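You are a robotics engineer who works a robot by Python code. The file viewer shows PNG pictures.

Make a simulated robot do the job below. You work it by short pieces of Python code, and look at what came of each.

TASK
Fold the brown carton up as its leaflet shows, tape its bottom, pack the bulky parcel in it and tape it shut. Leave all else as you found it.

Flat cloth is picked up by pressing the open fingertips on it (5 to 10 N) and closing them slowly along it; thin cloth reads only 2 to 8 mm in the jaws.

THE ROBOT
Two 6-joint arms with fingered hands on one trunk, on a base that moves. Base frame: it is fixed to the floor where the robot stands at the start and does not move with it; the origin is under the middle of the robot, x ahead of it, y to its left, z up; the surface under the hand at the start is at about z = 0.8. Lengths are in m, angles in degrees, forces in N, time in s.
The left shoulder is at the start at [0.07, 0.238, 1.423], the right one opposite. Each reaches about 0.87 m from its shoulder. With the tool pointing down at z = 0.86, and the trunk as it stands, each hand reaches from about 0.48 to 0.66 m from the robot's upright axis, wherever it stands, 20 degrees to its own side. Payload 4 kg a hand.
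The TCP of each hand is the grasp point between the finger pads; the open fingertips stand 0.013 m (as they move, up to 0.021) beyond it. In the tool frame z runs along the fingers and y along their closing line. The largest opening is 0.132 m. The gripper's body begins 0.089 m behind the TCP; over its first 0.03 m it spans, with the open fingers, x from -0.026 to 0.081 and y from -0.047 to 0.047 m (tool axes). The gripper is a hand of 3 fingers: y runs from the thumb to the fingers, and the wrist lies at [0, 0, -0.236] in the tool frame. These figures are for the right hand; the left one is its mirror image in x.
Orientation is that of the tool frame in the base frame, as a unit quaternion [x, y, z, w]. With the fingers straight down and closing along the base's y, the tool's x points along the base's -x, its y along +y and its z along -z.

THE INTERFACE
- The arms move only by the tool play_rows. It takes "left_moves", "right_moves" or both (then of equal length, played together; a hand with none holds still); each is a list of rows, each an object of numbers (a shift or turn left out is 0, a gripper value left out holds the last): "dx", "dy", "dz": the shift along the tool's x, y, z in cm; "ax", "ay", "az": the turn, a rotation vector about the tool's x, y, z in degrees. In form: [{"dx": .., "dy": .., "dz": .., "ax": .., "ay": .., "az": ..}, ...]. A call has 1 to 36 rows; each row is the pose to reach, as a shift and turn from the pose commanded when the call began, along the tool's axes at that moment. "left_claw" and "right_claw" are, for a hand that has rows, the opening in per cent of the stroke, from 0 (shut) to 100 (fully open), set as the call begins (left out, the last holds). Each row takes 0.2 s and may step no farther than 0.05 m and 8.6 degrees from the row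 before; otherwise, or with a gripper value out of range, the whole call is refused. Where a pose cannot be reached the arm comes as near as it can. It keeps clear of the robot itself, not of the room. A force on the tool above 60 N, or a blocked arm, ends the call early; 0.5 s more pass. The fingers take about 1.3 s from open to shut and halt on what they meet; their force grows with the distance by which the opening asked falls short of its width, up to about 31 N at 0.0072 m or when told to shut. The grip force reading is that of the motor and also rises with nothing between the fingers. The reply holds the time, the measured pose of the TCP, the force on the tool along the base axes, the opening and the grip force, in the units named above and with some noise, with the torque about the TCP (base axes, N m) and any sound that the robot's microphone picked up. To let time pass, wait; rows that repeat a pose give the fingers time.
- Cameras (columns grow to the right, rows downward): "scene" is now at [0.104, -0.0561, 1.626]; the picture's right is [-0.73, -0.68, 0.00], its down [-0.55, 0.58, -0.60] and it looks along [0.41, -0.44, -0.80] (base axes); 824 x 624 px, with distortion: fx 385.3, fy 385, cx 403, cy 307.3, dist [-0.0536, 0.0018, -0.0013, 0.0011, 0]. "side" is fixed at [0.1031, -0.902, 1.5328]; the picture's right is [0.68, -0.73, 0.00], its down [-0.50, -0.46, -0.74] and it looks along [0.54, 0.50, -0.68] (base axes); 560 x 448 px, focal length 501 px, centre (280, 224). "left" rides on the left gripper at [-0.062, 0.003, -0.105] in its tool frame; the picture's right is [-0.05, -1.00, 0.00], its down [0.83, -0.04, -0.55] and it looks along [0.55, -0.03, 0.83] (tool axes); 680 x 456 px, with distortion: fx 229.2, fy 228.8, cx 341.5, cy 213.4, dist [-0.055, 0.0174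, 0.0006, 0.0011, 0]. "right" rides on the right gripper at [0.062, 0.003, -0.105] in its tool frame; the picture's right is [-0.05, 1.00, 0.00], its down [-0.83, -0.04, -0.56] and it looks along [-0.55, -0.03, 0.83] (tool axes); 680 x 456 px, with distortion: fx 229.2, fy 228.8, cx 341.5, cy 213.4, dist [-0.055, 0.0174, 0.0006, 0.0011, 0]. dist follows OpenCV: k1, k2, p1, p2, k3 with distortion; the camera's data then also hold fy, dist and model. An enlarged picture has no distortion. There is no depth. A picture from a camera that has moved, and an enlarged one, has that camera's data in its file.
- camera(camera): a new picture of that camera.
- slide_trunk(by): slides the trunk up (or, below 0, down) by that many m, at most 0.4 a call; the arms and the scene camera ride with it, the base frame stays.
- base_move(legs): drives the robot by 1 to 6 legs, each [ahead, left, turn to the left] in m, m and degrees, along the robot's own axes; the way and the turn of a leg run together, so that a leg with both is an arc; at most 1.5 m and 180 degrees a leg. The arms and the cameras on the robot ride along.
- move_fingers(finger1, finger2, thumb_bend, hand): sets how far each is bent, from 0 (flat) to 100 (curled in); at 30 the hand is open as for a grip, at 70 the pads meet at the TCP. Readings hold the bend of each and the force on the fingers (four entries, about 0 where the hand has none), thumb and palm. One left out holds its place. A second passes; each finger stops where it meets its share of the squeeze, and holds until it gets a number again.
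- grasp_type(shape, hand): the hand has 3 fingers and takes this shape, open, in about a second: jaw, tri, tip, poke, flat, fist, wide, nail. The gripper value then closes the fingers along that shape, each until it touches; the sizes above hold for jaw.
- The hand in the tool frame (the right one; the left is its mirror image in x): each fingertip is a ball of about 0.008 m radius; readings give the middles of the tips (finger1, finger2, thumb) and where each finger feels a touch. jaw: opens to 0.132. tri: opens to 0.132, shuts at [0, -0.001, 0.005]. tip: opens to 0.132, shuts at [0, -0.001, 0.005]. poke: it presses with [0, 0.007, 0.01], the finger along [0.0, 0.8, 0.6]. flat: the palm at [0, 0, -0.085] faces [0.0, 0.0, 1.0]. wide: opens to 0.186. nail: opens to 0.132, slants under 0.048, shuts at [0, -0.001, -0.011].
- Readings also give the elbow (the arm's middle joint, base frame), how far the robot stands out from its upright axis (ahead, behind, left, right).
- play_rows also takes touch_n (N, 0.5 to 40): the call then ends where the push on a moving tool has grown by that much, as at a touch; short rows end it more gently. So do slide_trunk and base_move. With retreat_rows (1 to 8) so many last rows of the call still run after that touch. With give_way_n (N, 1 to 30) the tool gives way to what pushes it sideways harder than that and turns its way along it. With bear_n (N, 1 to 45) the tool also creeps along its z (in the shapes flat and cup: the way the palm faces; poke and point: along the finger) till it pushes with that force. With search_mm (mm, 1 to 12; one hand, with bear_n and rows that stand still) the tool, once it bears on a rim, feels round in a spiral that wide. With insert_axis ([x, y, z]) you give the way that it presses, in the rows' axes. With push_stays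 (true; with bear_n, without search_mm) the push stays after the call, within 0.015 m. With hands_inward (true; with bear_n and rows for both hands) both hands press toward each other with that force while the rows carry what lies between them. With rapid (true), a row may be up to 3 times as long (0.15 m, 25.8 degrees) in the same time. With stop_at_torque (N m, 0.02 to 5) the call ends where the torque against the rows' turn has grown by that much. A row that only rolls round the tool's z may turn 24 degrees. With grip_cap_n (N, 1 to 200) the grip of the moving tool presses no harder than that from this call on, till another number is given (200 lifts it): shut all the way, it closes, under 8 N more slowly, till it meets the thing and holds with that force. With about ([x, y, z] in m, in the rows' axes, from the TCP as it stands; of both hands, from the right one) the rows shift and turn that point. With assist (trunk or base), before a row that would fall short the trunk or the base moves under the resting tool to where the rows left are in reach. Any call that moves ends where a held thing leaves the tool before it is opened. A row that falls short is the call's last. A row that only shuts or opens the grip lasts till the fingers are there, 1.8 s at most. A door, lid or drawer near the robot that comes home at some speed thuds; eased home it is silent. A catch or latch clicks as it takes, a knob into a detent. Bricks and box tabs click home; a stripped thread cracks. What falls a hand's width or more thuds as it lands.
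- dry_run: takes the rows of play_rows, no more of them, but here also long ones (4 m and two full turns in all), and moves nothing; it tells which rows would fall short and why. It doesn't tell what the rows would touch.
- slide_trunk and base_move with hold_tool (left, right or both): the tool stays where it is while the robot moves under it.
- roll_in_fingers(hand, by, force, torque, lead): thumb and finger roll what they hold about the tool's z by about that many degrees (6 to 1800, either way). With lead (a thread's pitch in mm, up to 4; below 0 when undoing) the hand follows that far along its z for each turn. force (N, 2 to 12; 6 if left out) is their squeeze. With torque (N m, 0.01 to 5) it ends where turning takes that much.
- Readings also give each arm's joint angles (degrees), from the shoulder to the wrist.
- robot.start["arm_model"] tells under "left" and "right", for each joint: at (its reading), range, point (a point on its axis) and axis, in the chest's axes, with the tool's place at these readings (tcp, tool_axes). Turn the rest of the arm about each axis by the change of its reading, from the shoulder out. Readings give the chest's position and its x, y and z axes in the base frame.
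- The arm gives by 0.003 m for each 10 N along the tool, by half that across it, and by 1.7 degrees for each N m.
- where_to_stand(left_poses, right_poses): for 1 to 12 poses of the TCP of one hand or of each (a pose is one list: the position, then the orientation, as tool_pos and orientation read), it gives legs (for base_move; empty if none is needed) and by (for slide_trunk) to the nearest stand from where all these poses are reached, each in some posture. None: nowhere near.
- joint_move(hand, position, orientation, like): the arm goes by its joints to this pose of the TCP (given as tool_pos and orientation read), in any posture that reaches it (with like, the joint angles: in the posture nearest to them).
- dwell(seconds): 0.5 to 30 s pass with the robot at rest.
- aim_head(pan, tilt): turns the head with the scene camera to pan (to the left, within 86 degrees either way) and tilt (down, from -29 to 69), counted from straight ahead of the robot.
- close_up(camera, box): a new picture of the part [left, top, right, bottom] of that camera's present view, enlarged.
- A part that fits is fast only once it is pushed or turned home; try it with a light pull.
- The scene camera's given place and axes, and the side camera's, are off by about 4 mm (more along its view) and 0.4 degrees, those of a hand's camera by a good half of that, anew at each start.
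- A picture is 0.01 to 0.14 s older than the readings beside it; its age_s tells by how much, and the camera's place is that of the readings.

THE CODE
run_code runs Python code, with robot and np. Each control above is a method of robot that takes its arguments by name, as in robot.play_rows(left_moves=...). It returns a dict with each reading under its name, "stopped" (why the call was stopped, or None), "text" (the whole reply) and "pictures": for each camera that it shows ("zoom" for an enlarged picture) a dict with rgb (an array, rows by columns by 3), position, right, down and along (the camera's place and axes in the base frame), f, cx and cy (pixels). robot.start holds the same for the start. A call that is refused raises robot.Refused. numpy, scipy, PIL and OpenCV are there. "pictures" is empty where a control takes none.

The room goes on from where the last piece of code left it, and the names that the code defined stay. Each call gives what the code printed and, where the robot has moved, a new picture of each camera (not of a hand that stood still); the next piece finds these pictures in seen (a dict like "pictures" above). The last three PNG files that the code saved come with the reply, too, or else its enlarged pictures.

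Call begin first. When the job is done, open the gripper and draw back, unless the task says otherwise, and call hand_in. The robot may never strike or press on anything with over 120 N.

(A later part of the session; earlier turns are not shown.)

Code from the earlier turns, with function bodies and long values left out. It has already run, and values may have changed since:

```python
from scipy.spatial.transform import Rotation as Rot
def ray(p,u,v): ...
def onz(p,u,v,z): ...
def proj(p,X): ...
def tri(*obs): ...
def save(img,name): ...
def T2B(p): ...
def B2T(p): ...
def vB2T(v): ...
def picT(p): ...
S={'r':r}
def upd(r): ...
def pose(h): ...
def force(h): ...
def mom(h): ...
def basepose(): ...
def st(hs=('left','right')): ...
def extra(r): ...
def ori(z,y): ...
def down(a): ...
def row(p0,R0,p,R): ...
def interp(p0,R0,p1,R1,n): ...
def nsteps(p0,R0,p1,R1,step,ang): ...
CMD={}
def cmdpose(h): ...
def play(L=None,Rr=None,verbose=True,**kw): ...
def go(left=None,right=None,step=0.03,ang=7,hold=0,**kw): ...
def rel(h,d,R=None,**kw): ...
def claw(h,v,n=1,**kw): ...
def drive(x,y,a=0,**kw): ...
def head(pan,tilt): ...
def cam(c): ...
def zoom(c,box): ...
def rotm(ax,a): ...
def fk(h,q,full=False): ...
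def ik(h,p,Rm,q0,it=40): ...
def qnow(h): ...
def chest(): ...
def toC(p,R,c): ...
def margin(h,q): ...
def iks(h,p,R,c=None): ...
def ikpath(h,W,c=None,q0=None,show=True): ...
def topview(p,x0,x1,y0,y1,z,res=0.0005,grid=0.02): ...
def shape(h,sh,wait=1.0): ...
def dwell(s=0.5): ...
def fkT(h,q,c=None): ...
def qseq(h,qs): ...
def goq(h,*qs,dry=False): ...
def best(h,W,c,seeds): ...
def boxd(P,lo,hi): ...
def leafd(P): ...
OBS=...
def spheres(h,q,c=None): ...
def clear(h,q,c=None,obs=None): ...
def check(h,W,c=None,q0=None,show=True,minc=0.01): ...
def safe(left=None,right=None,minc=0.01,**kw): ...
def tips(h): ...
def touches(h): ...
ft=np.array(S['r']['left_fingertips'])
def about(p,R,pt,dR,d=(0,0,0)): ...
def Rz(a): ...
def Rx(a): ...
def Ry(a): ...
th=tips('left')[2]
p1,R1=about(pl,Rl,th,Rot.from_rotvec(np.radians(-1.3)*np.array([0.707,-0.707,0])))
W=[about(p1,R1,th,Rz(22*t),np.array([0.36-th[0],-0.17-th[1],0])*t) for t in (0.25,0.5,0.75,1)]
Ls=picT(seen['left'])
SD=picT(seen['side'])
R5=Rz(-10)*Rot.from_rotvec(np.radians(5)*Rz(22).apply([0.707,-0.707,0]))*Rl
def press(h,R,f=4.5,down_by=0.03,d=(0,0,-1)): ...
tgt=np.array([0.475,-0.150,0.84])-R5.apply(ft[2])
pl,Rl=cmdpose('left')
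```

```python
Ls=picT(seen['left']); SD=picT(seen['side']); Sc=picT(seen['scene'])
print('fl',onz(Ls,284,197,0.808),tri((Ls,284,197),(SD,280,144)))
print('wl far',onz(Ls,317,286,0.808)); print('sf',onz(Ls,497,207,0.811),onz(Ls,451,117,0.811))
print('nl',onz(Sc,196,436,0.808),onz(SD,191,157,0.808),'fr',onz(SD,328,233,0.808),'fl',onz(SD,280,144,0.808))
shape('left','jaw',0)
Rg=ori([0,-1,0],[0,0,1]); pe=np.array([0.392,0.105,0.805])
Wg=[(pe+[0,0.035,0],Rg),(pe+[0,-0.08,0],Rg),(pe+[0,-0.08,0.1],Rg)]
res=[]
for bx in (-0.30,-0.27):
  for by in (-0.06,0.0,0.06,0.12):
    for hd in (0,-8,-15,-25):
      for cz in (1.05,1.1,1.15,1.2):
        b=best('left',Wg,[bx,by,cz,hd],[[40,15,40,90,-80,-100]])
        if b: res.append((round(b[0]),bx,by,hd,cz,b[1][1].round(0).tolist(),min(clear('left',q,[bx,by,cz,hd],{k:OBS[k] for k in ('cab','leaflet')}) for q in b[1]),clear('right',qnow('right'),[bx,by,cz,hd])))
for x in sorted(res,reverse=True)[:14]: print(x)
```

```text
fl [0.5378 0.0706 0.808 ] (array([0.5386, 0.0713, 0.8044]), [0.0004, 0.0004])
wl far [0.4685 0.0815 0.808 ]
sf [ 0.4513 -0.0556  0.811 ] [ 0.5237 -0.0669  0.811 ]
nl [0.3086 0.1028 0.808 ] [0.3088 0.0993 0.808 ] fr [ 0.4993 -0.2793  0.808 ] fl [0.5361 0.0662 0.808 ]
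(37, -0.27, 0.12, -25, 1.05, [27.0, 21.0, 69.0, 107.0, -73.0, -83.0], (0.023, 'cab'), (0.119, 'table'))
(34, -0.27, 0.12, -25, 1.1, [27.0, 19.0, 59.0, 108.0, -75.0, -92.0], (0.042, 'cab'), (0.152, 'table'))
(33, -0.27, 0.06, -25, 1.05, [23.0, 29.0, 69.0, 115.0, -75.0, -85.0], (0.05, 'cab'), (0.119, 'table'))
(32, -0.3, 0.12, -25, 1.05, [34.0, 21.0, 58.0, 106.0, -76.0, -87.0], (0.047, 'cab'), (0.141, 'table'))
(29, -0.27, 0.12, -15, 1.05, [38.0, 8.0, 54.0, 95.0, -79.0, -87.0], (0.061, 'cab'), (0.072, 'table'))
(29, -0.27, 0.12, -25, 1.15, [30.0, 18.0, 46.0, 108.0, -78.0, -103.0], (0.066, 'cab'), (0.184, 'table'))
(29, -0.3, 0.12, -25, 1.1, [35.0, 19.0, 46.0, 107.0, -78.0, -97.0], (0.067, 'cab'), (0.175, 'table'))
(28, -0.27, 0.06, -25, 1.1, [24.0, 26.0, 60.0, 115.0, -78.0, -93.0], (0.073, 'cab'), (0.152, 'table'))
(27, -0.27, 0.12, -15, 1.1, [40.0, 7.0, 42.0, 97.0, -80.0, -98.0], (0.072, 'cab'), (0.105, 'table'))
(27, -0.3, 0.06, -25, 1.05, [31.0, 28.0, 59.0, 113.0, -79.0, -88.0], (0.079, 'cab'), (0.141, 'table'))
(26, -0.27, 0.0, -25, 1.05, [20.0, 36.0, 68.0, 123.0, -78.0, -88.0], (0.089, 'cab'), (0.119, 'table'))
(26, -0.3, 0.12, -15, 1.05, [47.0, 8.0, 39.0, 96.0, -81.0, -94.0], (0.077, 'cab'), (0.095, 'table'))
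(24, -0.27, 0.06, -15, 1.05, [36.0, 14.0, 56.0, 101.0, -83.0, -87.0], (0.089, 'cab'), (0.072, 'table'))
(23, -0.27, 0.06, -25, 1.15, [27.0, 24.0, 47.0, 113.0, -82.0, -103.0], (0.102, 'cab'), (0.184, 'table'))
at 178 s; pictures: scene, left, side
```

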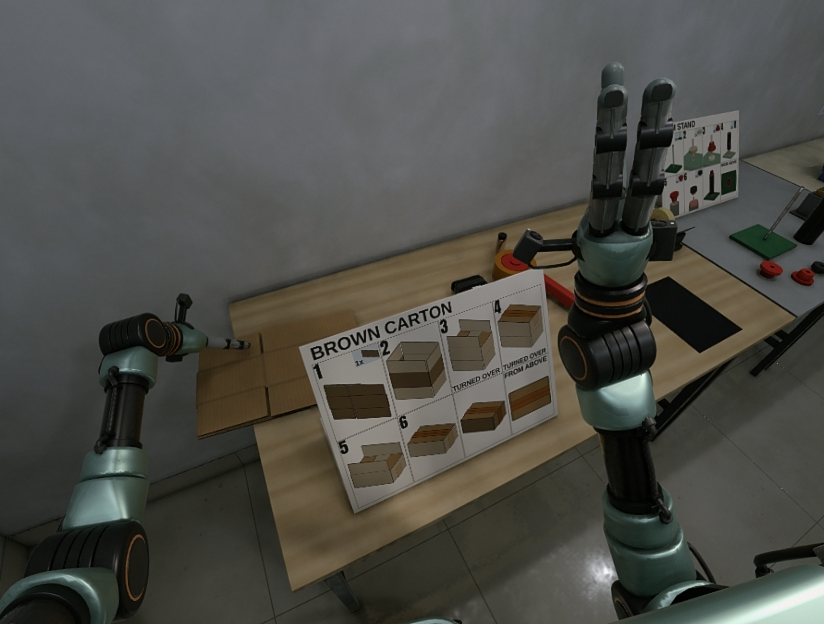

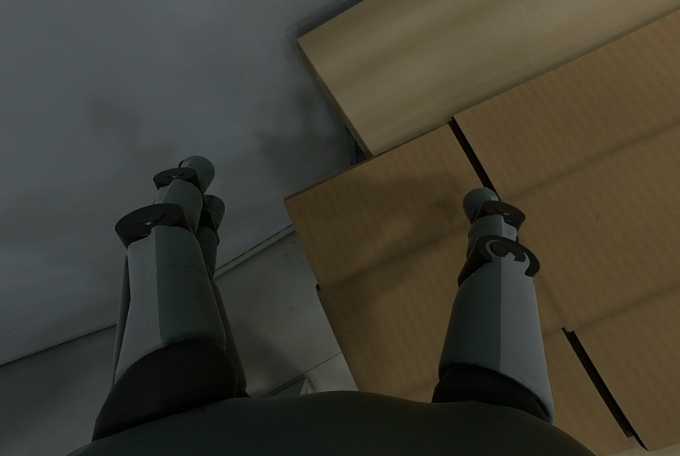

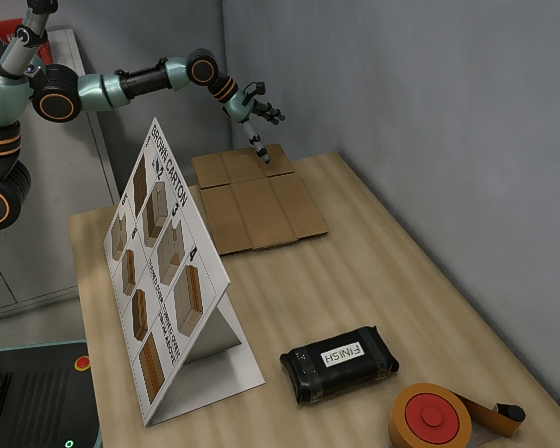

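```python
a=np.radians(-98); dv=np.array([np.cos(a),np.sin(a),0])
Rg=ori(dv,[0,0,1]); pe=np.array([0.423,0.088,0.8055])
Wg=[(pe-0.03*dv,Rg),(pe+0.068*dv,Rg),(pe+0.068*dv+[0,0,0.08],Rg)]
def basecorners(b):
    return np.array([np.array(b[:2])+Rz(b[2]).apply([x,y,0])[:2] for x,y in ((0.27,0.21),(0.27,-0.21),(-0.235,-0.21),(-0.235,0.21))])
res=[]
for bx in (-0.29,-0.26):
  for by in (0.06,0.12,0.18):
    for hd in (-20,-28,-36):
      for cz in (1.08,1.13,1.18):
        b=best('left',Wg,[bx,by,cz,hd],[[40,15,40,90,-80,-100]])
        if b: res.append((round(b[0]),bx,by,hd,cz,b[1][1].round(0).tolist(),min(clear('left',q,[bx,by,cz,hd],{k:OBS[k] for k in ('cab','leaflet')}) for q in b[1]),clear('right',qnow('right'),[bx,by,cz,hd])))
for x in sorted(res,reverse=True)[:20]: print(x)
print(basecorners([-0.28,0.12,-28]))
```

```text
(32, -0.26, 0.18, -36, 1.08, [28.0, 27.0, 58.0, 114.0, -76.0, -92.0], (0.038, 'cab'), (0.186, 'table'))
(28, -0.26, 0.12, -36, 1.08, [22.0, 34.0, 60.0, 122.0, -79.0, -93.0], (0.064, 'cab'), (0.186, 'table'))
(27, -0.26, 0.18, -36, 1.13, [31.0, 25.0, 45.0, 114.0, -80.0, -102.0], (0.067, 'cab'), (0.219, 'table'))
(26, -0.26, 0.18, -28, 1.08, [39.0, 16.0, 45.0, 103.0, -82.0, -95.0], (0.062, 'cab'), (0.146, 'table'))
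(26, -0.29, 0.18, -36, 1.08, [36.0, 27.0, 44.0, 112.0, -81.0, -96.0], (0.07, 'cab'), (0.205, 'table'))
(22, -0.26, 0.12, -28, 1.08, [35.0, 23.0, 49.0, 109.0, -85.0, -94.0], (0.089, 'cab'), (0.146, 'table'))
(21, -0.26, 0.12, -36, 1.13, [26.0, 31.0, 48.0, 120.0, -83.0, -102.0], (0.096, 'cab'), (0.219, 'table'))
(21, -0.26, 0.06, -36, 1.08, [18.0, 41.0, 59.0, 130.0, -82.0, -96.0], (0.094, 'cab'), (0.186, 'table'))
(20, -0.29, 0.12, -36, 1.08, [31.0, 33.0, 47.0, 118.0, -84.0, -96.0], (0.102, 'cab'), (0.205, 'table'))
(16, -0.26, 0.18, -28, 1.13, [46.0, 15.0, 24.0, 103.0, -85.0, -109.0], (0.095, 'cab'), (0.178, 'table'))
(15, -0.26, 0.18, -20, 1.08, [55.0, 7.0, 18.0, 95.0, -85.0, -107.0], (0.079, 'cab'), (0.107, 'table'))
(15, -0.26, 0.12, -20, 1.08, [47.0, 12.0, 31.0, 99.0, -89.0, -100.0], (0.114, 'cab'), (0.107, 'table'))
(15, -0.26, 0.06, -28, 1.08, [31.0, 29.0, 50.0, 115.0, -88.0, -94.0], (0.125, 'cab'), (0.146, 'table'))
(13, -0.26, 0.06, -36, 1.13, [22.0, 37.0, 47.0, 126.0, -87.0, -104.0], (0.113, 'cab'), (0.219, 'table'))
(11, -0.29, 0.06, -36, 1.08, [28.0, 39.0, 46.0, 124.0, -88.0, -98.0], (0.125, 'cab'), (0.205, 'table'))
(9, -0.26, 0.12, -28, 1.13, [39.0, 21.0, 33.0, 107.0, -88.0, -106.0], (0.124, 'cab'), (0.178, 'table'))
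[[ 0.057   0.1787]
 [-0.1402 -0.1922]
 [-0.5861  0.0449]
 [-0.3889  0.4157]]
at 178 s; pictures: none, as the robot has not moved
```

```python
safe(left=([0.44,0.06,0.95],None))
drive(-0.275,0.12,-30)
c=chest(); dz=c[2]-1.10
W=[([0.42,0.16,1.0],ori([0.2,-0.8,-0.4],[0.7,0,0.7])),(pe-0.05*dv+[0,0,dz],Rg)]
safe(left=W)
c2=chest(); c2[2]=1.10
print(clear('left',qnow('left'),c2),clear('right',qnow('right'),c2))
```

```text
l [0.44 0.06 0.95] q [ 23.  18.  98.  24. -80.  74.] err 0.000 mg 35 jump 6 clear (0.134, 'table')
 L p[0.4381 0.0588 0.9496] z[ 0.59 -0.28 -0.76] y[0.54 0.83 0.11] F[-0.2  0.7 -0.3] M[ 0.01 -0.    0.05] gap 0.132 g 0.2 ff [0.1, 0.0, 0.0, 0.0, 0.0, 0.0] q[23.2, 17.6, 0.0, 98.5, 23.8, -80.5, 73.7]
  t 179.7 base [ -0.273  -0.059 -15.2  ] chest z 1.2604 stopped: None ["left joints allow a turn about the tool's z of: [240.0, -90.0]"]
 L p[0.4451 0.0498 0.9503] z[ 0.5  -0.43 -0.76] y[0.74 0.67 0.11] F[-0.2 -0.4  0. ] M[0.01 0.02 0.04] gap 0.132 g 0.1 ff [0.1, 0.0, 0.1, 0.0, 0.0, 0.0] q[23.2, 17.7, 0.0, 98.5, 24.0, -80.6, 73.7]
 R p[-0.0404 -0.2719  1.3975] z[0.3  0.03 0.95] y[-0.49  0.86  0.13] F[-1.3  0.9  0.6] M[ 0.02 -0.    0.02] gap 0.1316 g 0.2 ff [0.1, 0.1, 0.0, 0.1, 0.0, 0.0] q[3.1, 13.5, 0.0, 138.4, 6.9, 24.5, -32.6]
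  t 182.2 base [ -0.274   0.115 -30.3  ] chest z 1.2603 stopped: None []
    l [0.42 0.16 1.  ] q [  5.  58.  90. 111. -54. -18.] err 0.000 mg 37 jump 9 clear (0.053, 'cab')
    l [0.43  0.138 0.966] q [  41.   34.   24.  113. -100. -107.] err 0.000 mg 15 jump 14 clear (0.064, 'cab')
 L p[0.4299 0.136  0.9667] z[-0.14 -0.99 -0.  ] y[ 0. -0.  1.] F[-0.3 -1.   0.4] M[0.03 0.   0.  ] gap 0.132 g 0.0 ff [0.0, 0.1, 0.0, 0.1, 0.0, 0.0] q[42.2, 34.4, 0.0, 23.7, 112.7, -100.5, -107.1]
  t 187.0 base [ -0.274   0.115 -30.3  ] chest z 1.2605 stopped: None ["left joints allow a turn about the tool's z of: [60.0, -280.0]"]
(0.112, 'cab') (0.18, 'table')
at 187 s; pictures: scene, right, left, side
```

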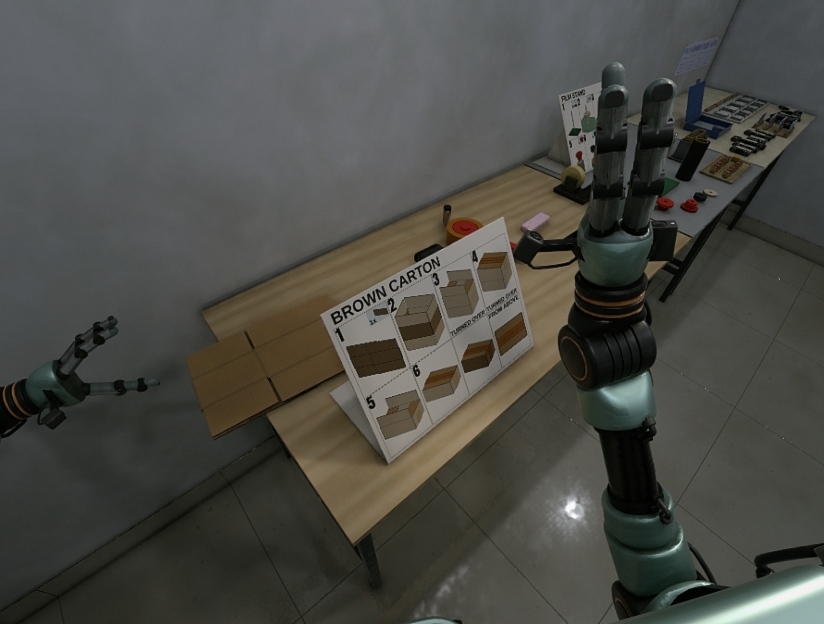

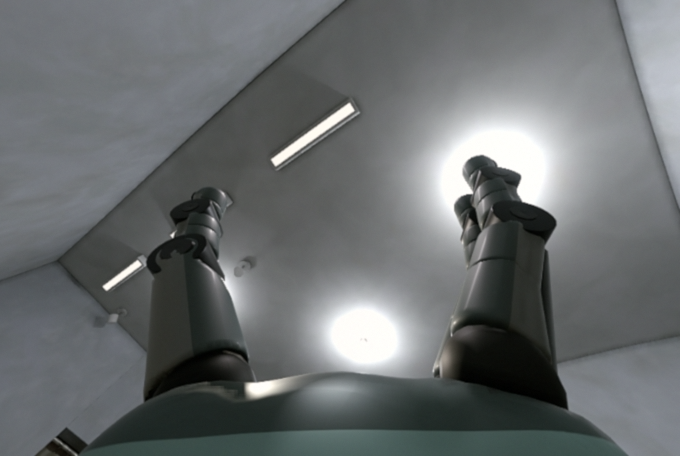

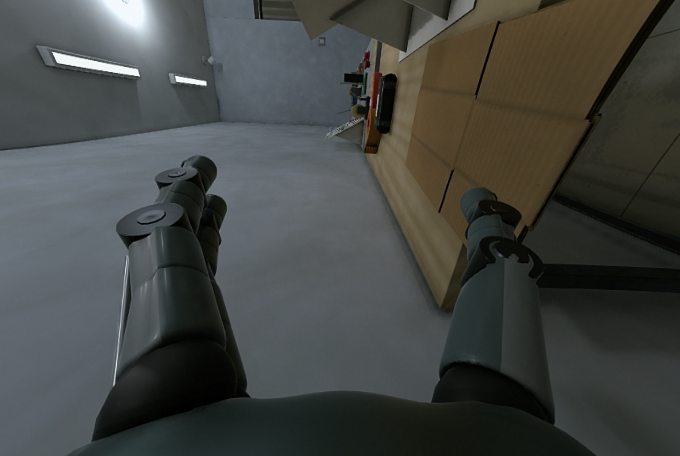

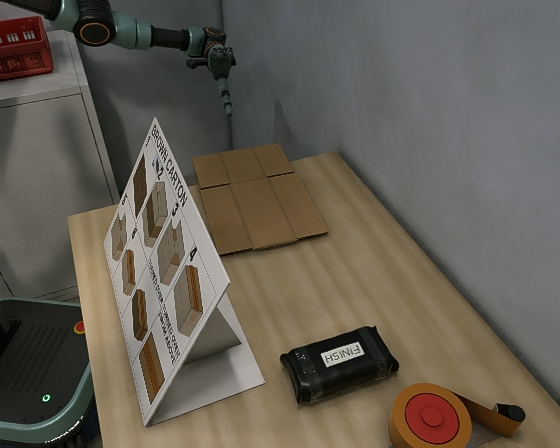

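```python
La=cam('left')
upd(robot.slide_trunk(by=-(pose('left')[0][2]-0.8055))); st()
Lb=cam('left')
c=proj(Lb,[pe])[0]; print(c)
Z=zoom('left',[c[0]-135,c[1]-110,c[0]+135,c[1]+70])
```

```text
L p[0.4291 0.1363 0.8058] z[-0.14 -0.99  0.  ] y[0. 0. 1.] F[-0.9  0.8 -0.2] M[-0.04 -0.02  0.01] gap 0.132 g 0.1 ff [0.0, 0.1, 0.0, 0.1, 0.0, 0.0] q[42.3, 34.5, 0.0, 23.6, 112.7, -100.6, -107.1]
 R p[-0.0413 -0.2712  1.2366] z[0.3  0.03 0.95] y[-0.49  0.86  0.13] F[-0.3  0.1  0.1] M[-0.03 -0.01 -0.02] gap 0.1316 g 0.1 ff [0.0, 0.0, 0.1, 0.0, 0.0, 0.1] q[3.1, 13.3, 0.0, 138.5, 6.6, 24.5, -32.4]
  t 189.5 base [ -0.274   0.115 -30.3  ] chest z 1.0997 stopped: None []
[342.072 167.655]
at 189 s; pictures: scene, right, left, side, 187_zoom.png
```

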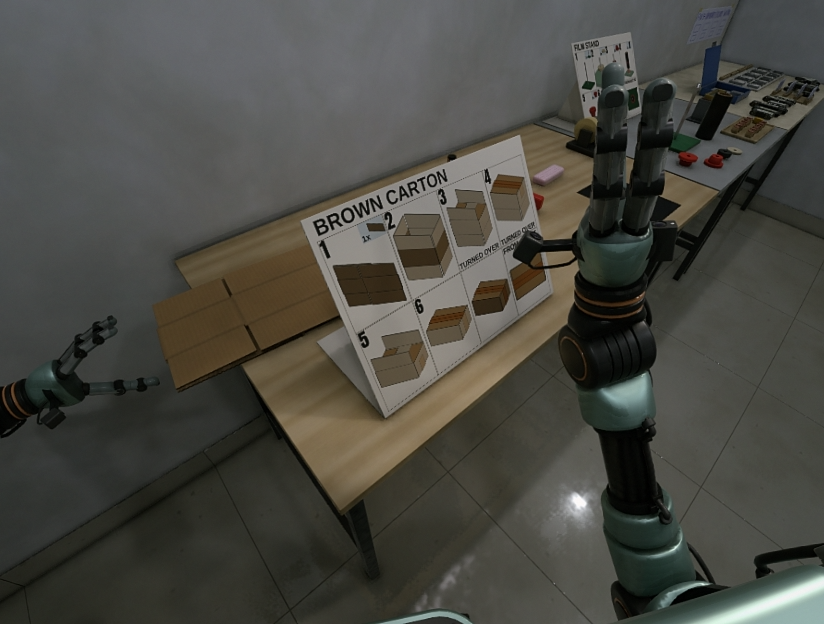

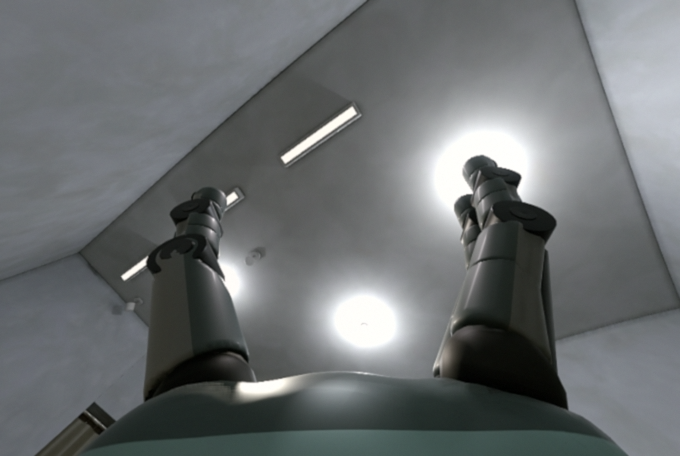

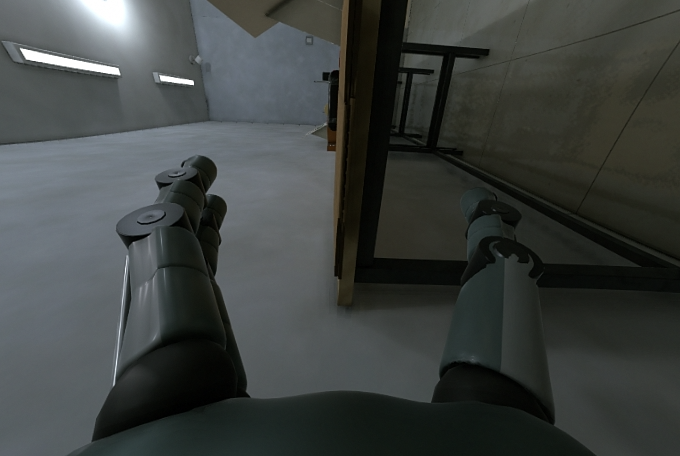

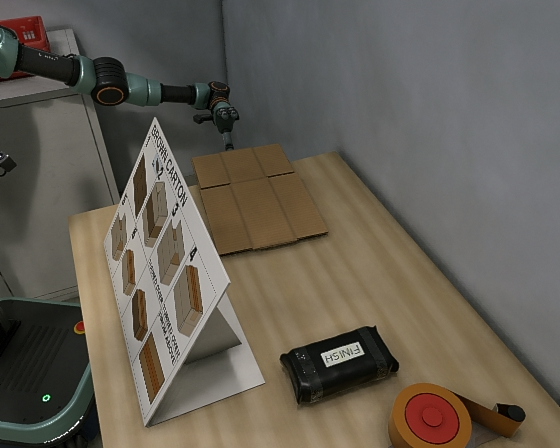

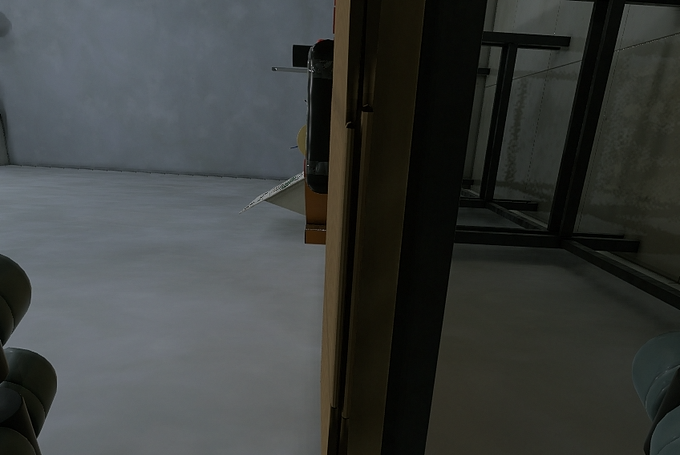

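```python
upd(robot.play_rows(left_moves=[{}]*4,left_claw=45))
pg=pe+0.066*dv; pg[2]=0.8045
safe(left=(pg,Rg),step=0.01,touch_n=4)
print(tips('left'))
upd(robot.play_rows(left_moves=[{}]*8,left_claw=0,grip_cap_n=20)); st('left'); print(touches('left'),S['r']['left_fingertips'])
```

```text
l [0.414 0.023 0.804] q [  36.   25.   41.  111.  -87. -100.] err 0.000 mg 18 jump 6 clear (0.097, 'table')
 L p[0.4132 0.0238 0.8038] z[-0.13 -0.99 -0.01] y[-0.   -0.01  1.  ] F[ 0.4  0.3 -0.5] M[0.   0.01 0.01] gap 0.0589 g 0.1 ff [0.1, 0.0, 0.0, 0.1, 0.0, 0.1] q[35.2, 25.3, 0.0, 43.4, 110.8, -86.0, -98.2]
  t 197.0 base [ -0.274   0.115 -30.3  ] chest z 1.0996 stopped: None ["left joints allow a turn about the tool's z of: [70.0, -270.0]"]
[[0.4009 0.0202 0.8411]
 [0.4248 0.0174 0.8416]
 [0.4128 0.0198 0.7653]]
 L p[0.4131 0.0237 0.8039] z[-0.14 -0.99 -0.01] y[-0.   -0.01  1.  ] F[-0.  -0.4 -0.5] M[-0.07  0.02 -0.01] gap 0.0051 g 20.2 ff [9.7, 8.6, 0.0, 0.0, 17.8, 0.1] q[35.2, 25.3, 0.0, 43.3, 110.9, -86.1, -98.2]
  t 200.4 base [ -0.274   0.115 -30.3  ] chest z 1.0996 stopped: None ['left_mean force: [0.01, -0.2, 0.19]', 'left_touch: [[-0.0123, 0.0056, 0.0053], [0.0117, 0.005, 0.0044], [0.0001, -0.0039, 0.0042]]', 'right_mean force: [-0.18, -0.04, 0.05]', "left joints allow a turn about the tool's z of: [70.0, -270.0]"]
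[[0.4001, 0.0201, 0.8094], [0.424, 0.0177, 0.8089], [0.4126, 0.0195, 0.8]] [[-0.0122, 0.0114, 0.0045], [0.0122, 0.0113, 0.0045], [-0.0009, -0.0105, 0.0038]]
at 200 s; pictures: scene, left, side
```

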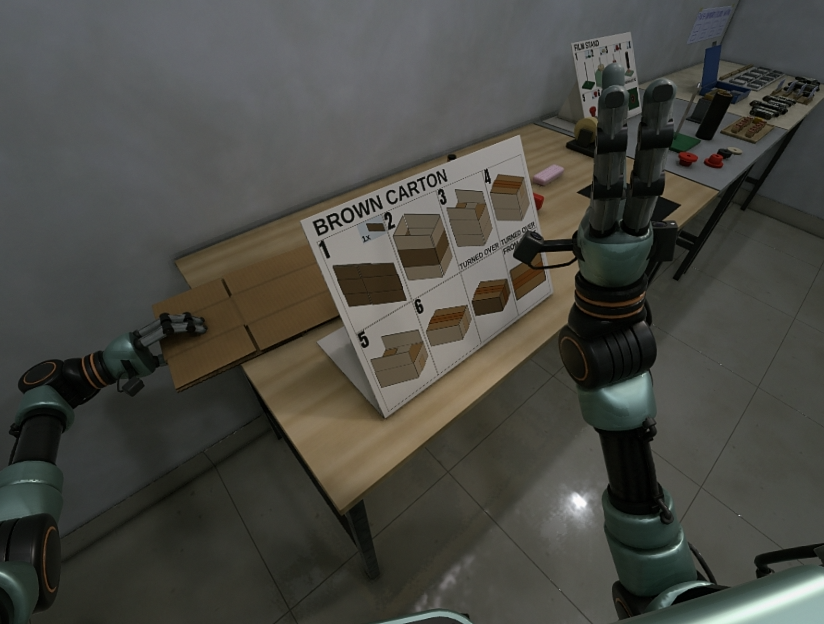

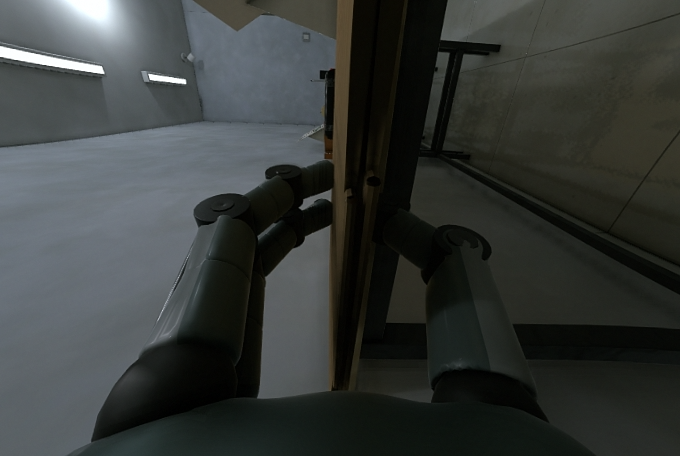

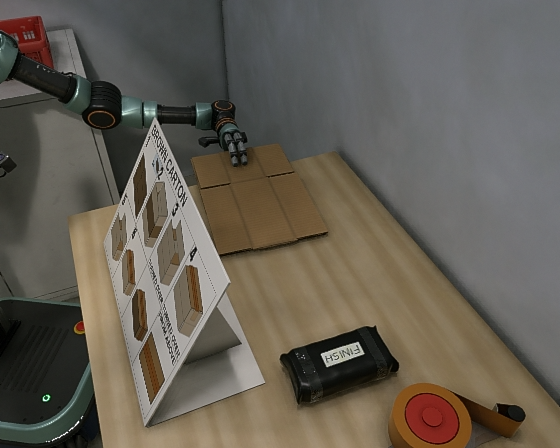

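```python
rel('left',[0,0,0.05],step=0.008)
dwell(1); st('left'); print(S['r']['left_mean force'])
```

```text
L p[0.4122 0.0242 0.8548] z[-0.14 -0.99  0.  ] y[-0.  0.  1.] F[-0.3 -0.7 -0.6] M[0.1  0.04 0.02] gap 0.0057 g 19.7 ff [10.5, 9.7, 0.0, 0.0, 20.9, 0.1] q[32.7, 27.7, 0.0, 55.4, 112.9, -83.1, -88.9]
  t 202.2 base [ -0.274   0.115 -30.3  ] chest z 1.0996 stopped: None ['left_touch: [[-0.0122, 0.0058, 0.0045], [0.0129, 0.0066, 0.0055], [-0.0005, -0.0038, 0.004]]', "left joints allow a turn about the tool's z of: [80.0, -260.0]"]
 L p[0.4124 0.0242 0.8543] z[-0.14 -0.99  0.  ] y[-0.  0.  1.] F[ 0.1  1.  -1.3] M[ 0.08 -0.04  0.  ] gap 0.0057 g 19.4 ff [10.6, 9.4, 0.1, 0.0, 20.9, 0.0] q[32.8, 27.7, 0.0, 55.2, 112.9, -83.1, -89.0]
  t 203.2 base [ -0.274   0.115 -30.3  ] chest z 1.0996 stopped: None ['left_mean force: [0.02, 0.04, -0.42]', 'left_touch: [[-0.0128, 0.0061, 0.0051], [0.0119, 0.0059, 0.0049], [-0.0002, -0.0039, 0.0043]]', 'right_mean force: [0.04, -0.08, 0.15]']
[0.02, 0.04, -0.42]
at 203 s; pictures: scene, left, side
```

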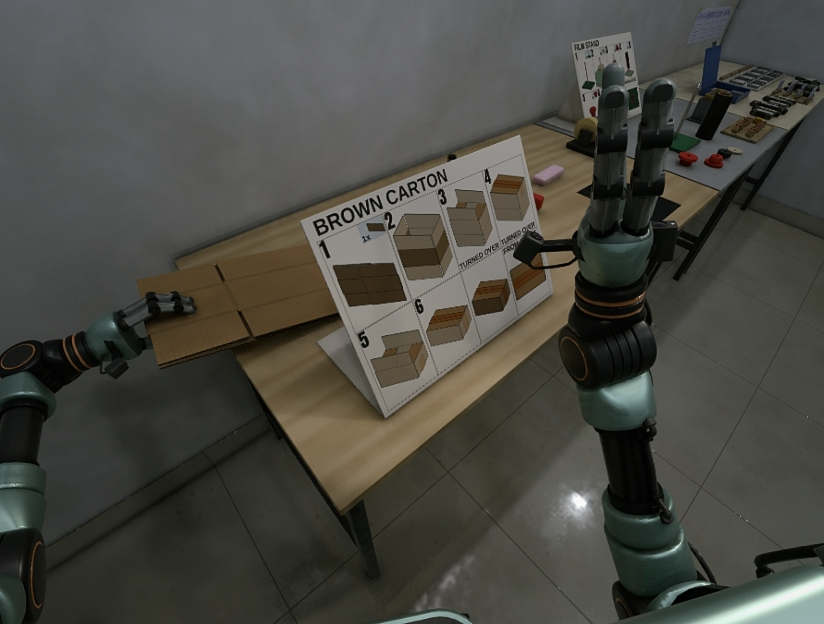

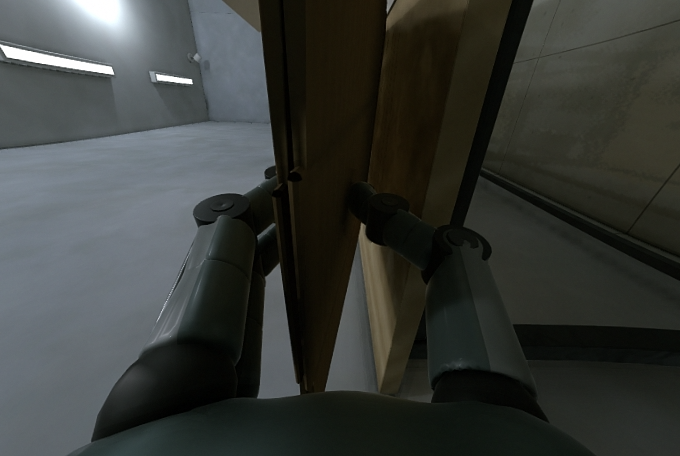

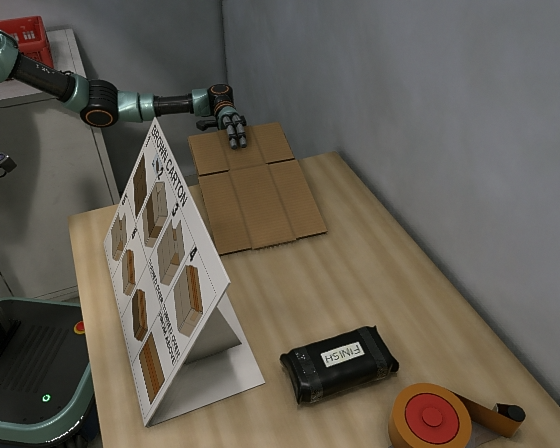

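```python
upd(robot.slide_trunk(by=0.16)); st('left')
```

```text
L p[0.4133 0.0246 1.0128] z[-0.14 -0.99  0.  ] y[-0.  0.  1.] F[ 0.4 -0.1 -0.4] M[ 0.1  -0.03 -0.03] gap 0.0057 g 19.5 ff [10.6, 9.8, 0.0, 0.0, 21.4, 0.0] q[32.8, 27.8, 0.0, 55.4, 112.9, -83.1, -88.8]
  t 205.7 base [ -0.274   0.115 -30.3  ] chest z 1.2583 stopped: None ['left_touch: [[-0.0112, 0.0061, 0.0039], [0.012, 0.0055, 0.0039], [0.0005, -0.0032, 0.0038]]']
at 206 s; pictures: scene, right, left, side
```

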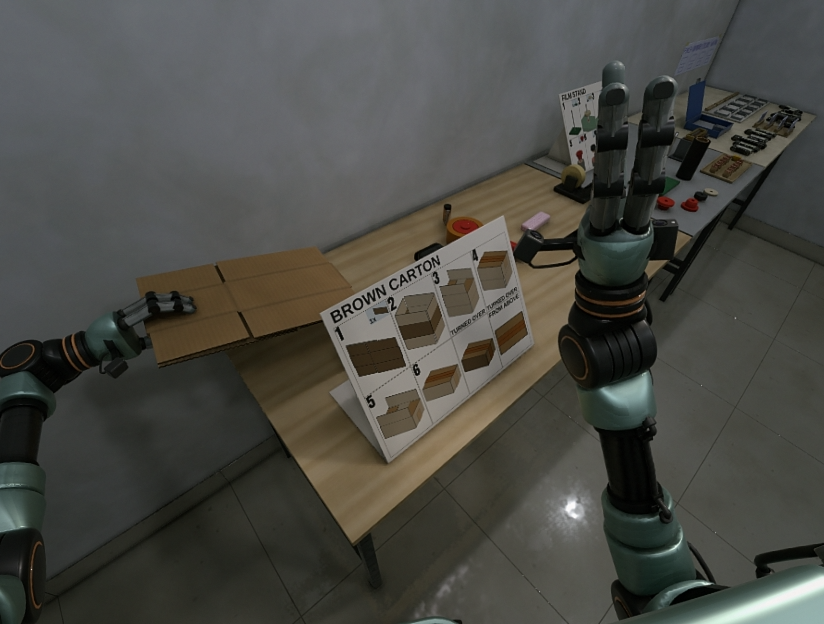

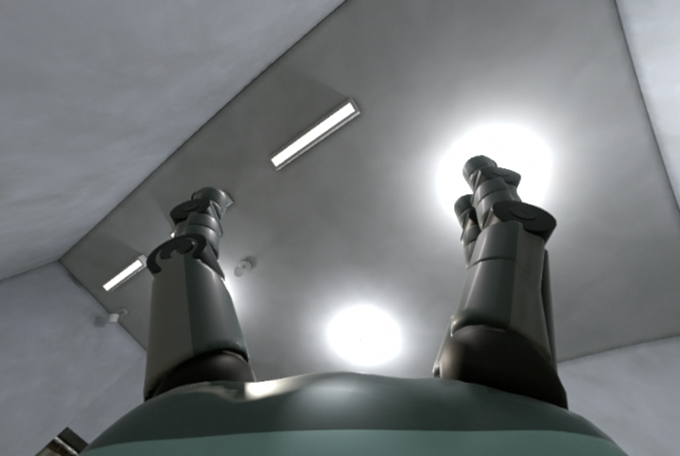

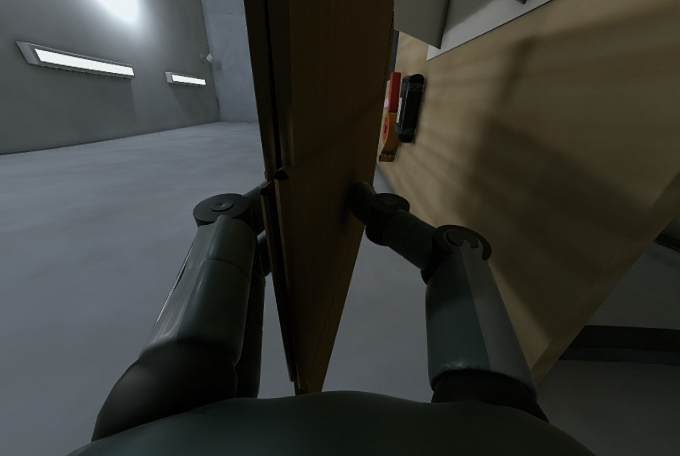

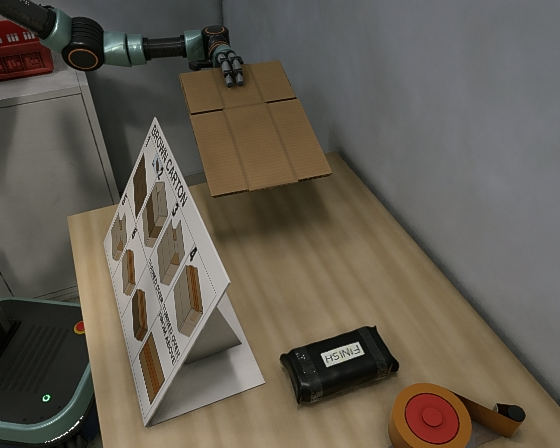

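```python
upd(robot.slide_trunk(by=1.485-chest()[2]))
pl,Rl=pose('left')
safe(left=(pl+[0,0,0.02],ori(dv,[1,0,0])),ang=4)
RL=ori([0,-1,0],[1,0,0]); 
for nm,RR in (('cam up',ori([0,1,0],[1,0,0])),('cam down',ori([0,1,0],[-1,0,0]))):
    print(nm,RR.as_matrix()[:,0])
RR=ori([0,1,0],[1,0,0])
for c in ([-0.30,-0.98,1.25,0],[-0.36,-0.98,1.25,0],[-0.30,-0.98,1.32,0],[-0.25,-0.98,1.3,0],[-0.33,-0.98,1.18,0]):
    bl=best('left',[([0.15,y,0.916],RL) for y in (-0.85,-0.868,-0.95)],c,[[20,25,70,110,-80,-10]])
    br=best('right',[([0.15,y,0.916],RR) for y in (-1.20,-1.09,-1.01)],c,[[20,25,70,110,-80,10]])
    print(c,[(round(b[0]),b[1][1].round(0).tolist(),min(clear(h,q,c) for q in b[1])) if b else None for h,b in (('left',bl),('right',br))])
```

```text
l [0.414 0.023 1.259] q [ 33.  29.  58. 113. -82.   4.] err 0.000 mg 32 jump 5 clear (0.158, 'wall')
 L p[0.4141 0.0234 1.2608] z[-0.14 -0.99 -0.  ] y[ 0.99 -0.14  0.  ] F[ 0.4 -0.5 -1.7] M[0.09 0.02 0.  ] gap 0.0044 g 19.8 ff [8.8, 9.9, 0.0, 0.1, 19.0, 0.1] q[33.2, 28.7, 0.0, 58.3, 113.0, -82.9, 4.5]
  t 214.1 base [ -0.274   0.115 -30.3  ] chest z 1.4848 stopped: None ['left_touch: [[-0.0118, 0.0056, 0.0046], [0.011, 0.0043, 0.0041], [-0.0001, -0.0052, 0.0039]]', "left joints allow a turn about the tool's z of: [170.0, -160.0]"]
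cam up [0. 0. 1.]
cam down [ 0.  0. -1.]
[-0.3, -0.98, 1.25, 0] [(22, [7.0, 16.0, 82.0, 106.0, -92.0, -1.0], (0.02, 'leaflet')), (16, [7.0, 16.0, 82.0, 106.0, -92.0, -1.0], (0.009, 'grey2'))]
[-0.36, -0.98, 1.25, 0] [(19, [19.0, 13.0, 66.0, 102.0, -95.0, -4.0], (0.02, 'leaflet')), (11, [19.0, 13.0, 66.0, 102.0, -95.0, -4.0], (0.009, 'grey2'))]
[-0.3, -0.98, 1.32, 0] [(18, [10.0, 13.0, 65.0, 102.0, -95.0, -14.0], (0.02, 'leaflet')), (10, [10.0, 13.0, 65.0, 102.0, -95.0, -14.0], (0.009, 'grey2'))]
[-0.25, -0.98, 1.3, 0] [(22, [-1.0, 16.0, 82.0, 106.0, -92.0, -9.0], (0.02, 'leaflet')), (16, [-1.0, 16.0, 82.0, 106.0, -92.0, -9.0], (0.009, 'grey2'))]
[-0.33, -0.98, 1.18, 0] [(24, [13.0, 17.0, 87.0, 107.0, -91.0, 10.0], (0.02, 'leaflet')), (18, [13.0, 17.0, 87.0, 107.0, -91.0, 10.0], (0.009, 'grey2'))]
at 214 s; pictures: scene, right, left, side
```

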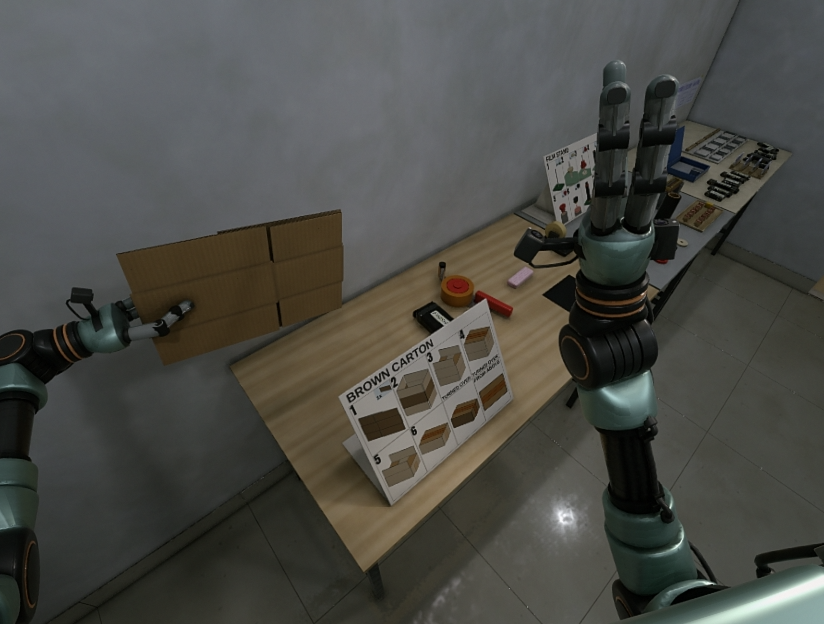

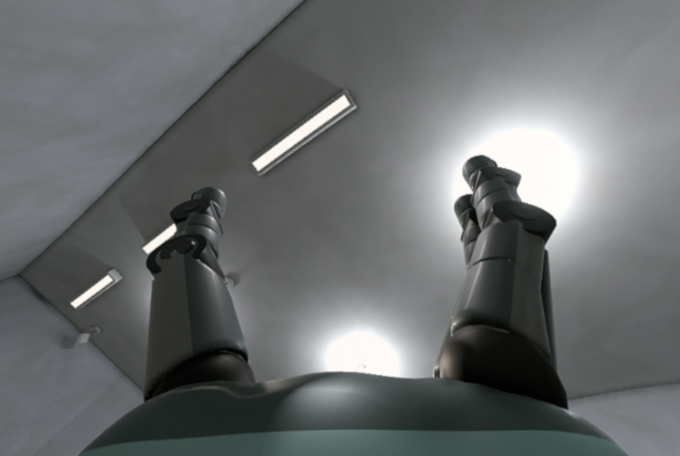

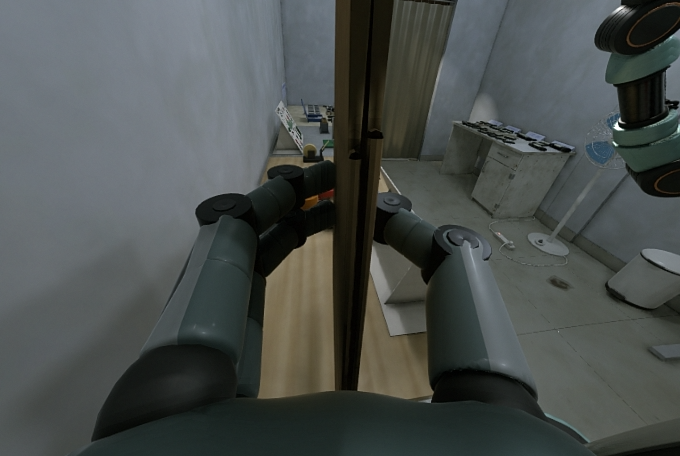

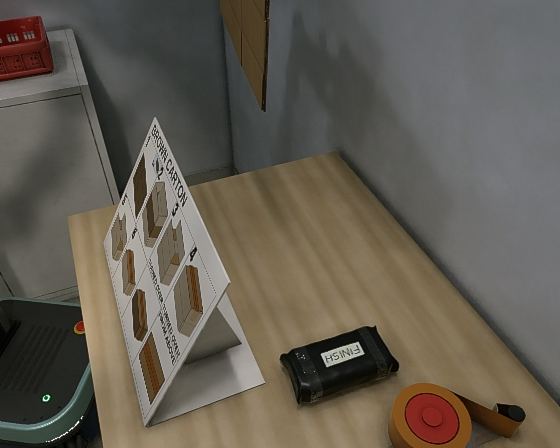

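```python
drive(-0.42,-0.12,0)
c=chest()
safe(left=(c[:3]+[0.50,0.125,-0.225],RL),step=0.02,ang=4)
drive(-0.33,-0.99,0)
head(0,50)
```

```text
L p[0.2203 0.1463 1.2622] z[ 0.37 -0.93 -0.  ] y[ 0.93  0.37 -0.  ] F[ 0.3 -0.9 -1.1] M[0.08 0.06 0.03] gap 0.0044 g 20.1 ff [9.2, 8.4, 0.1, 0.0, 17.8, 0.0] q[33.1, 28.8, 0.0, 58.5, 113.1, -82.9, 4.8]
 R p[-0.0236 -0.3402  1.6229] z[0.25 0.17 0.95] y[-0.86  0.5   0.13] F[-0.  -0.1 -0.2] M[-0.02 -0.02  0.01] gap 0.1316 g 0.0 ff [0.1, 0.1, 0.0, 0.0, 0.0, 0.0] q[3.3, 13.6, 0.0, 138.6, 7.1, 24.2, -32.8]
  t 218.0 base [-0.422 -0.122  0.   ] chest z 1.484 stopped: None ['left_touch: [[-0.0126, 0.0057, 0.005], [0.0113, 0.0045, 0.0052], [-0.0001, -0.0052, 0.0046]]']
    l [0.082 0.005 1.259] q [ 18.  19.  87. 109. -91.  15.] err 0.000 mg 24 jump 4 clear (0.293, 'leaflet')
 L p[0.0798 0.0034 1.2575] z[-0.01 -1.    0.  ] y[ 1.   -0.01 -0.  ] F[ 0.4  1.5 -0.7] M[ 0.11 -0.    0.02] gap 0.0041 g 20.4 ff [9.5, 8.1, 0.0, 0.0, 17.7, 0.1] q[17.5, 19.4, 0.0, 87.1, 109.5, -91.3, 14.9]
  t 221.2 base [-0.422 -0.122  0.   ] chest z 1.4848 stopped: None ['left_touch: [[-0.0105, 0.0044, 0.0051], [0.0117, 0.0054, 0.0048], [-0.0001, -0.0049, 0.0048]]', "left joints allow a turn about the tool's z of: [180.0, -150.0]"]
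 L p[ 0.176  -0.8681  1.2566] z[-0. -1.  0.] y[ 1. -0. -0.] F[ 0.9  0.1 -0.6] M[ 0.11  0.03 -0.01] gap 0.0048 g 19.3 ff [9.4, 8.8, 0.0, 0.0, 18.2, 0.0] q[17.5, 19.4, 0.0, 87.1, 109.6, -91.3, 14.9]
 R p[ 0.073  -1.2114  1.623 ] z[0.25 0.18 0.95] y[-0.86  0.49  0.13] F[-0.7  0.   0.6] M[0.02 0.01 0.01] gap 0.1316 g 0.1 ff [0.0, 0.0, 0.0, 0.0, 0.0, 0.1] q[3.3, 13.6, 0.0, 138.5, 7.1, 24.2, -32.7]
  t 226.1 base [-0.332 -0.996  0.2  ] chest z 1.4839 stopped: None ['left_touch: [[-0.0123, 0.0048, 0.0047], [0.0125, 0.0055, 0.0049], [-0.0001, -0.005, 0.0041]]']
at 227 s; pictures: scene, right, left, side
```

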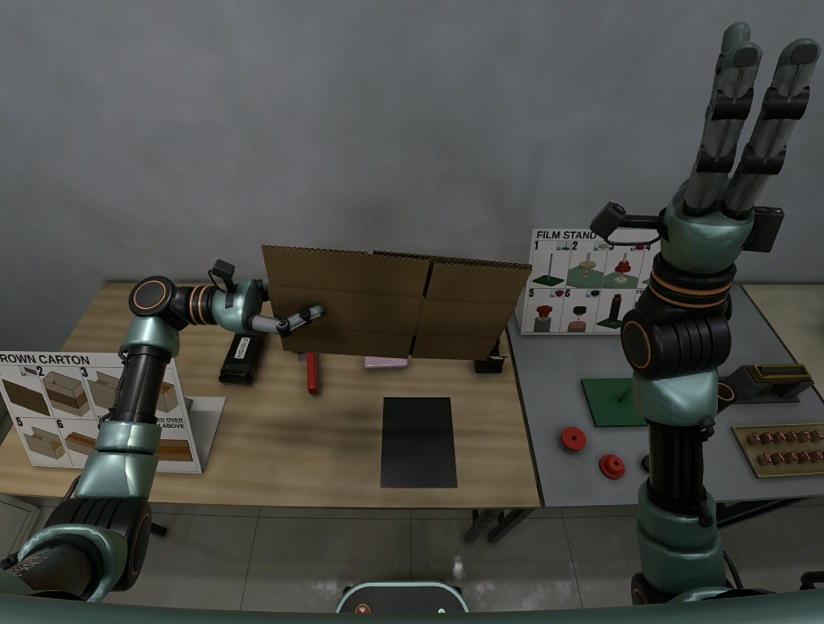

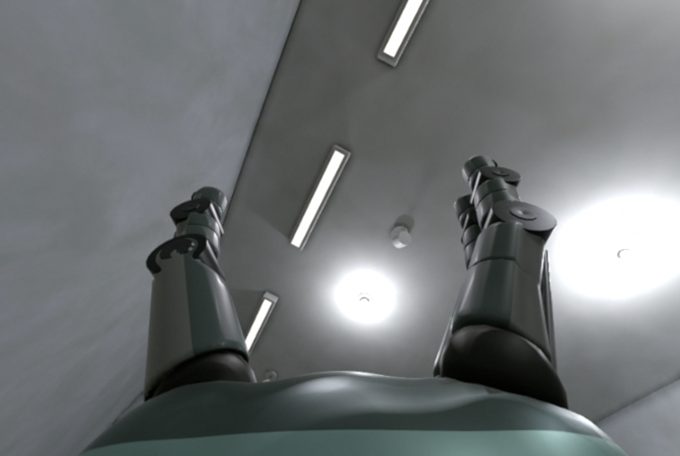

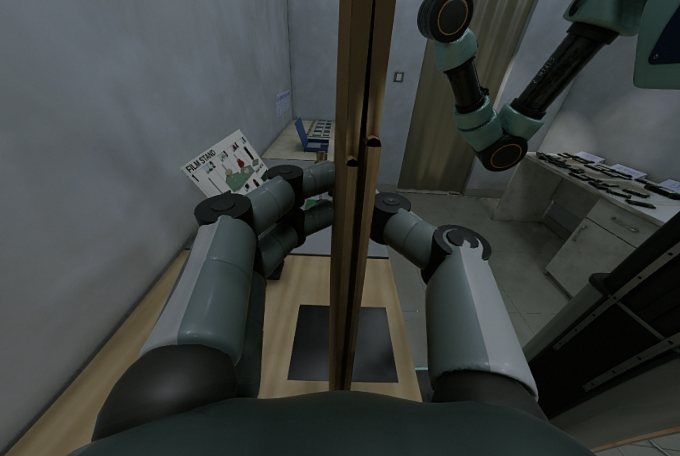

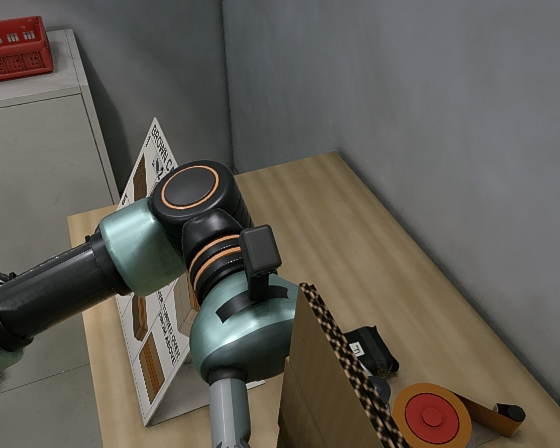

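```python
c=chest()
qf=best('right',[([0.16,-1.27,1.22],RR)],c,[[20,35,70,120,-90,10]])[1][0]; print(qf)
qs=[[3,40,125,7,-20,-33],[8,48,100,40,-45,-20],[qf[0],qf[1]+8,qf[2],qf[3],-70,qf[5]],qf]
goq('right',*qs,dry=True)
print([clear('right',np.array(q,float)) for q in qs])
```

```text
[  18.1475   36.0472   67.3047  123.9282 -102.9068   -0.4276]
     [ 0.094 -1.21   1.613] [0.32 0.21 0.92]
     [ 0.217 -1.223  1.52 ] [0.74 0.31 0.59]
     [ 0.298 -1.307  1.404] [0.98 0.17 0.14]
     [ 0.33  -1.417  1.261] [ 0.94  0.02 -0.35]
     [ 0.314 -1.437  1.183] [ 0.79  0.15 -0.6 ]
     [ 0.299 -1.403  1.162] [ 0.68  0.43 -0.6 ]
     [ 0.289 -1.372  1.186] [ 0.61  0.69 -0.4 ]
     [ 0.272 -1.351  1.231] [ 0.52  0.85 -0.1 ]
     [ 0.19  -1.284  1.221] [ 0.14  0.99 -0.03]
     [ 0.16 -1.27  1.22] [ 0.  1. -0.]
[(0.282, 'grey2'), (0.239, 'film'), (0.185, 'grey2'), (0.165, 'grey2')]
at 227 s; pictures: none, as the robot has not moved
```

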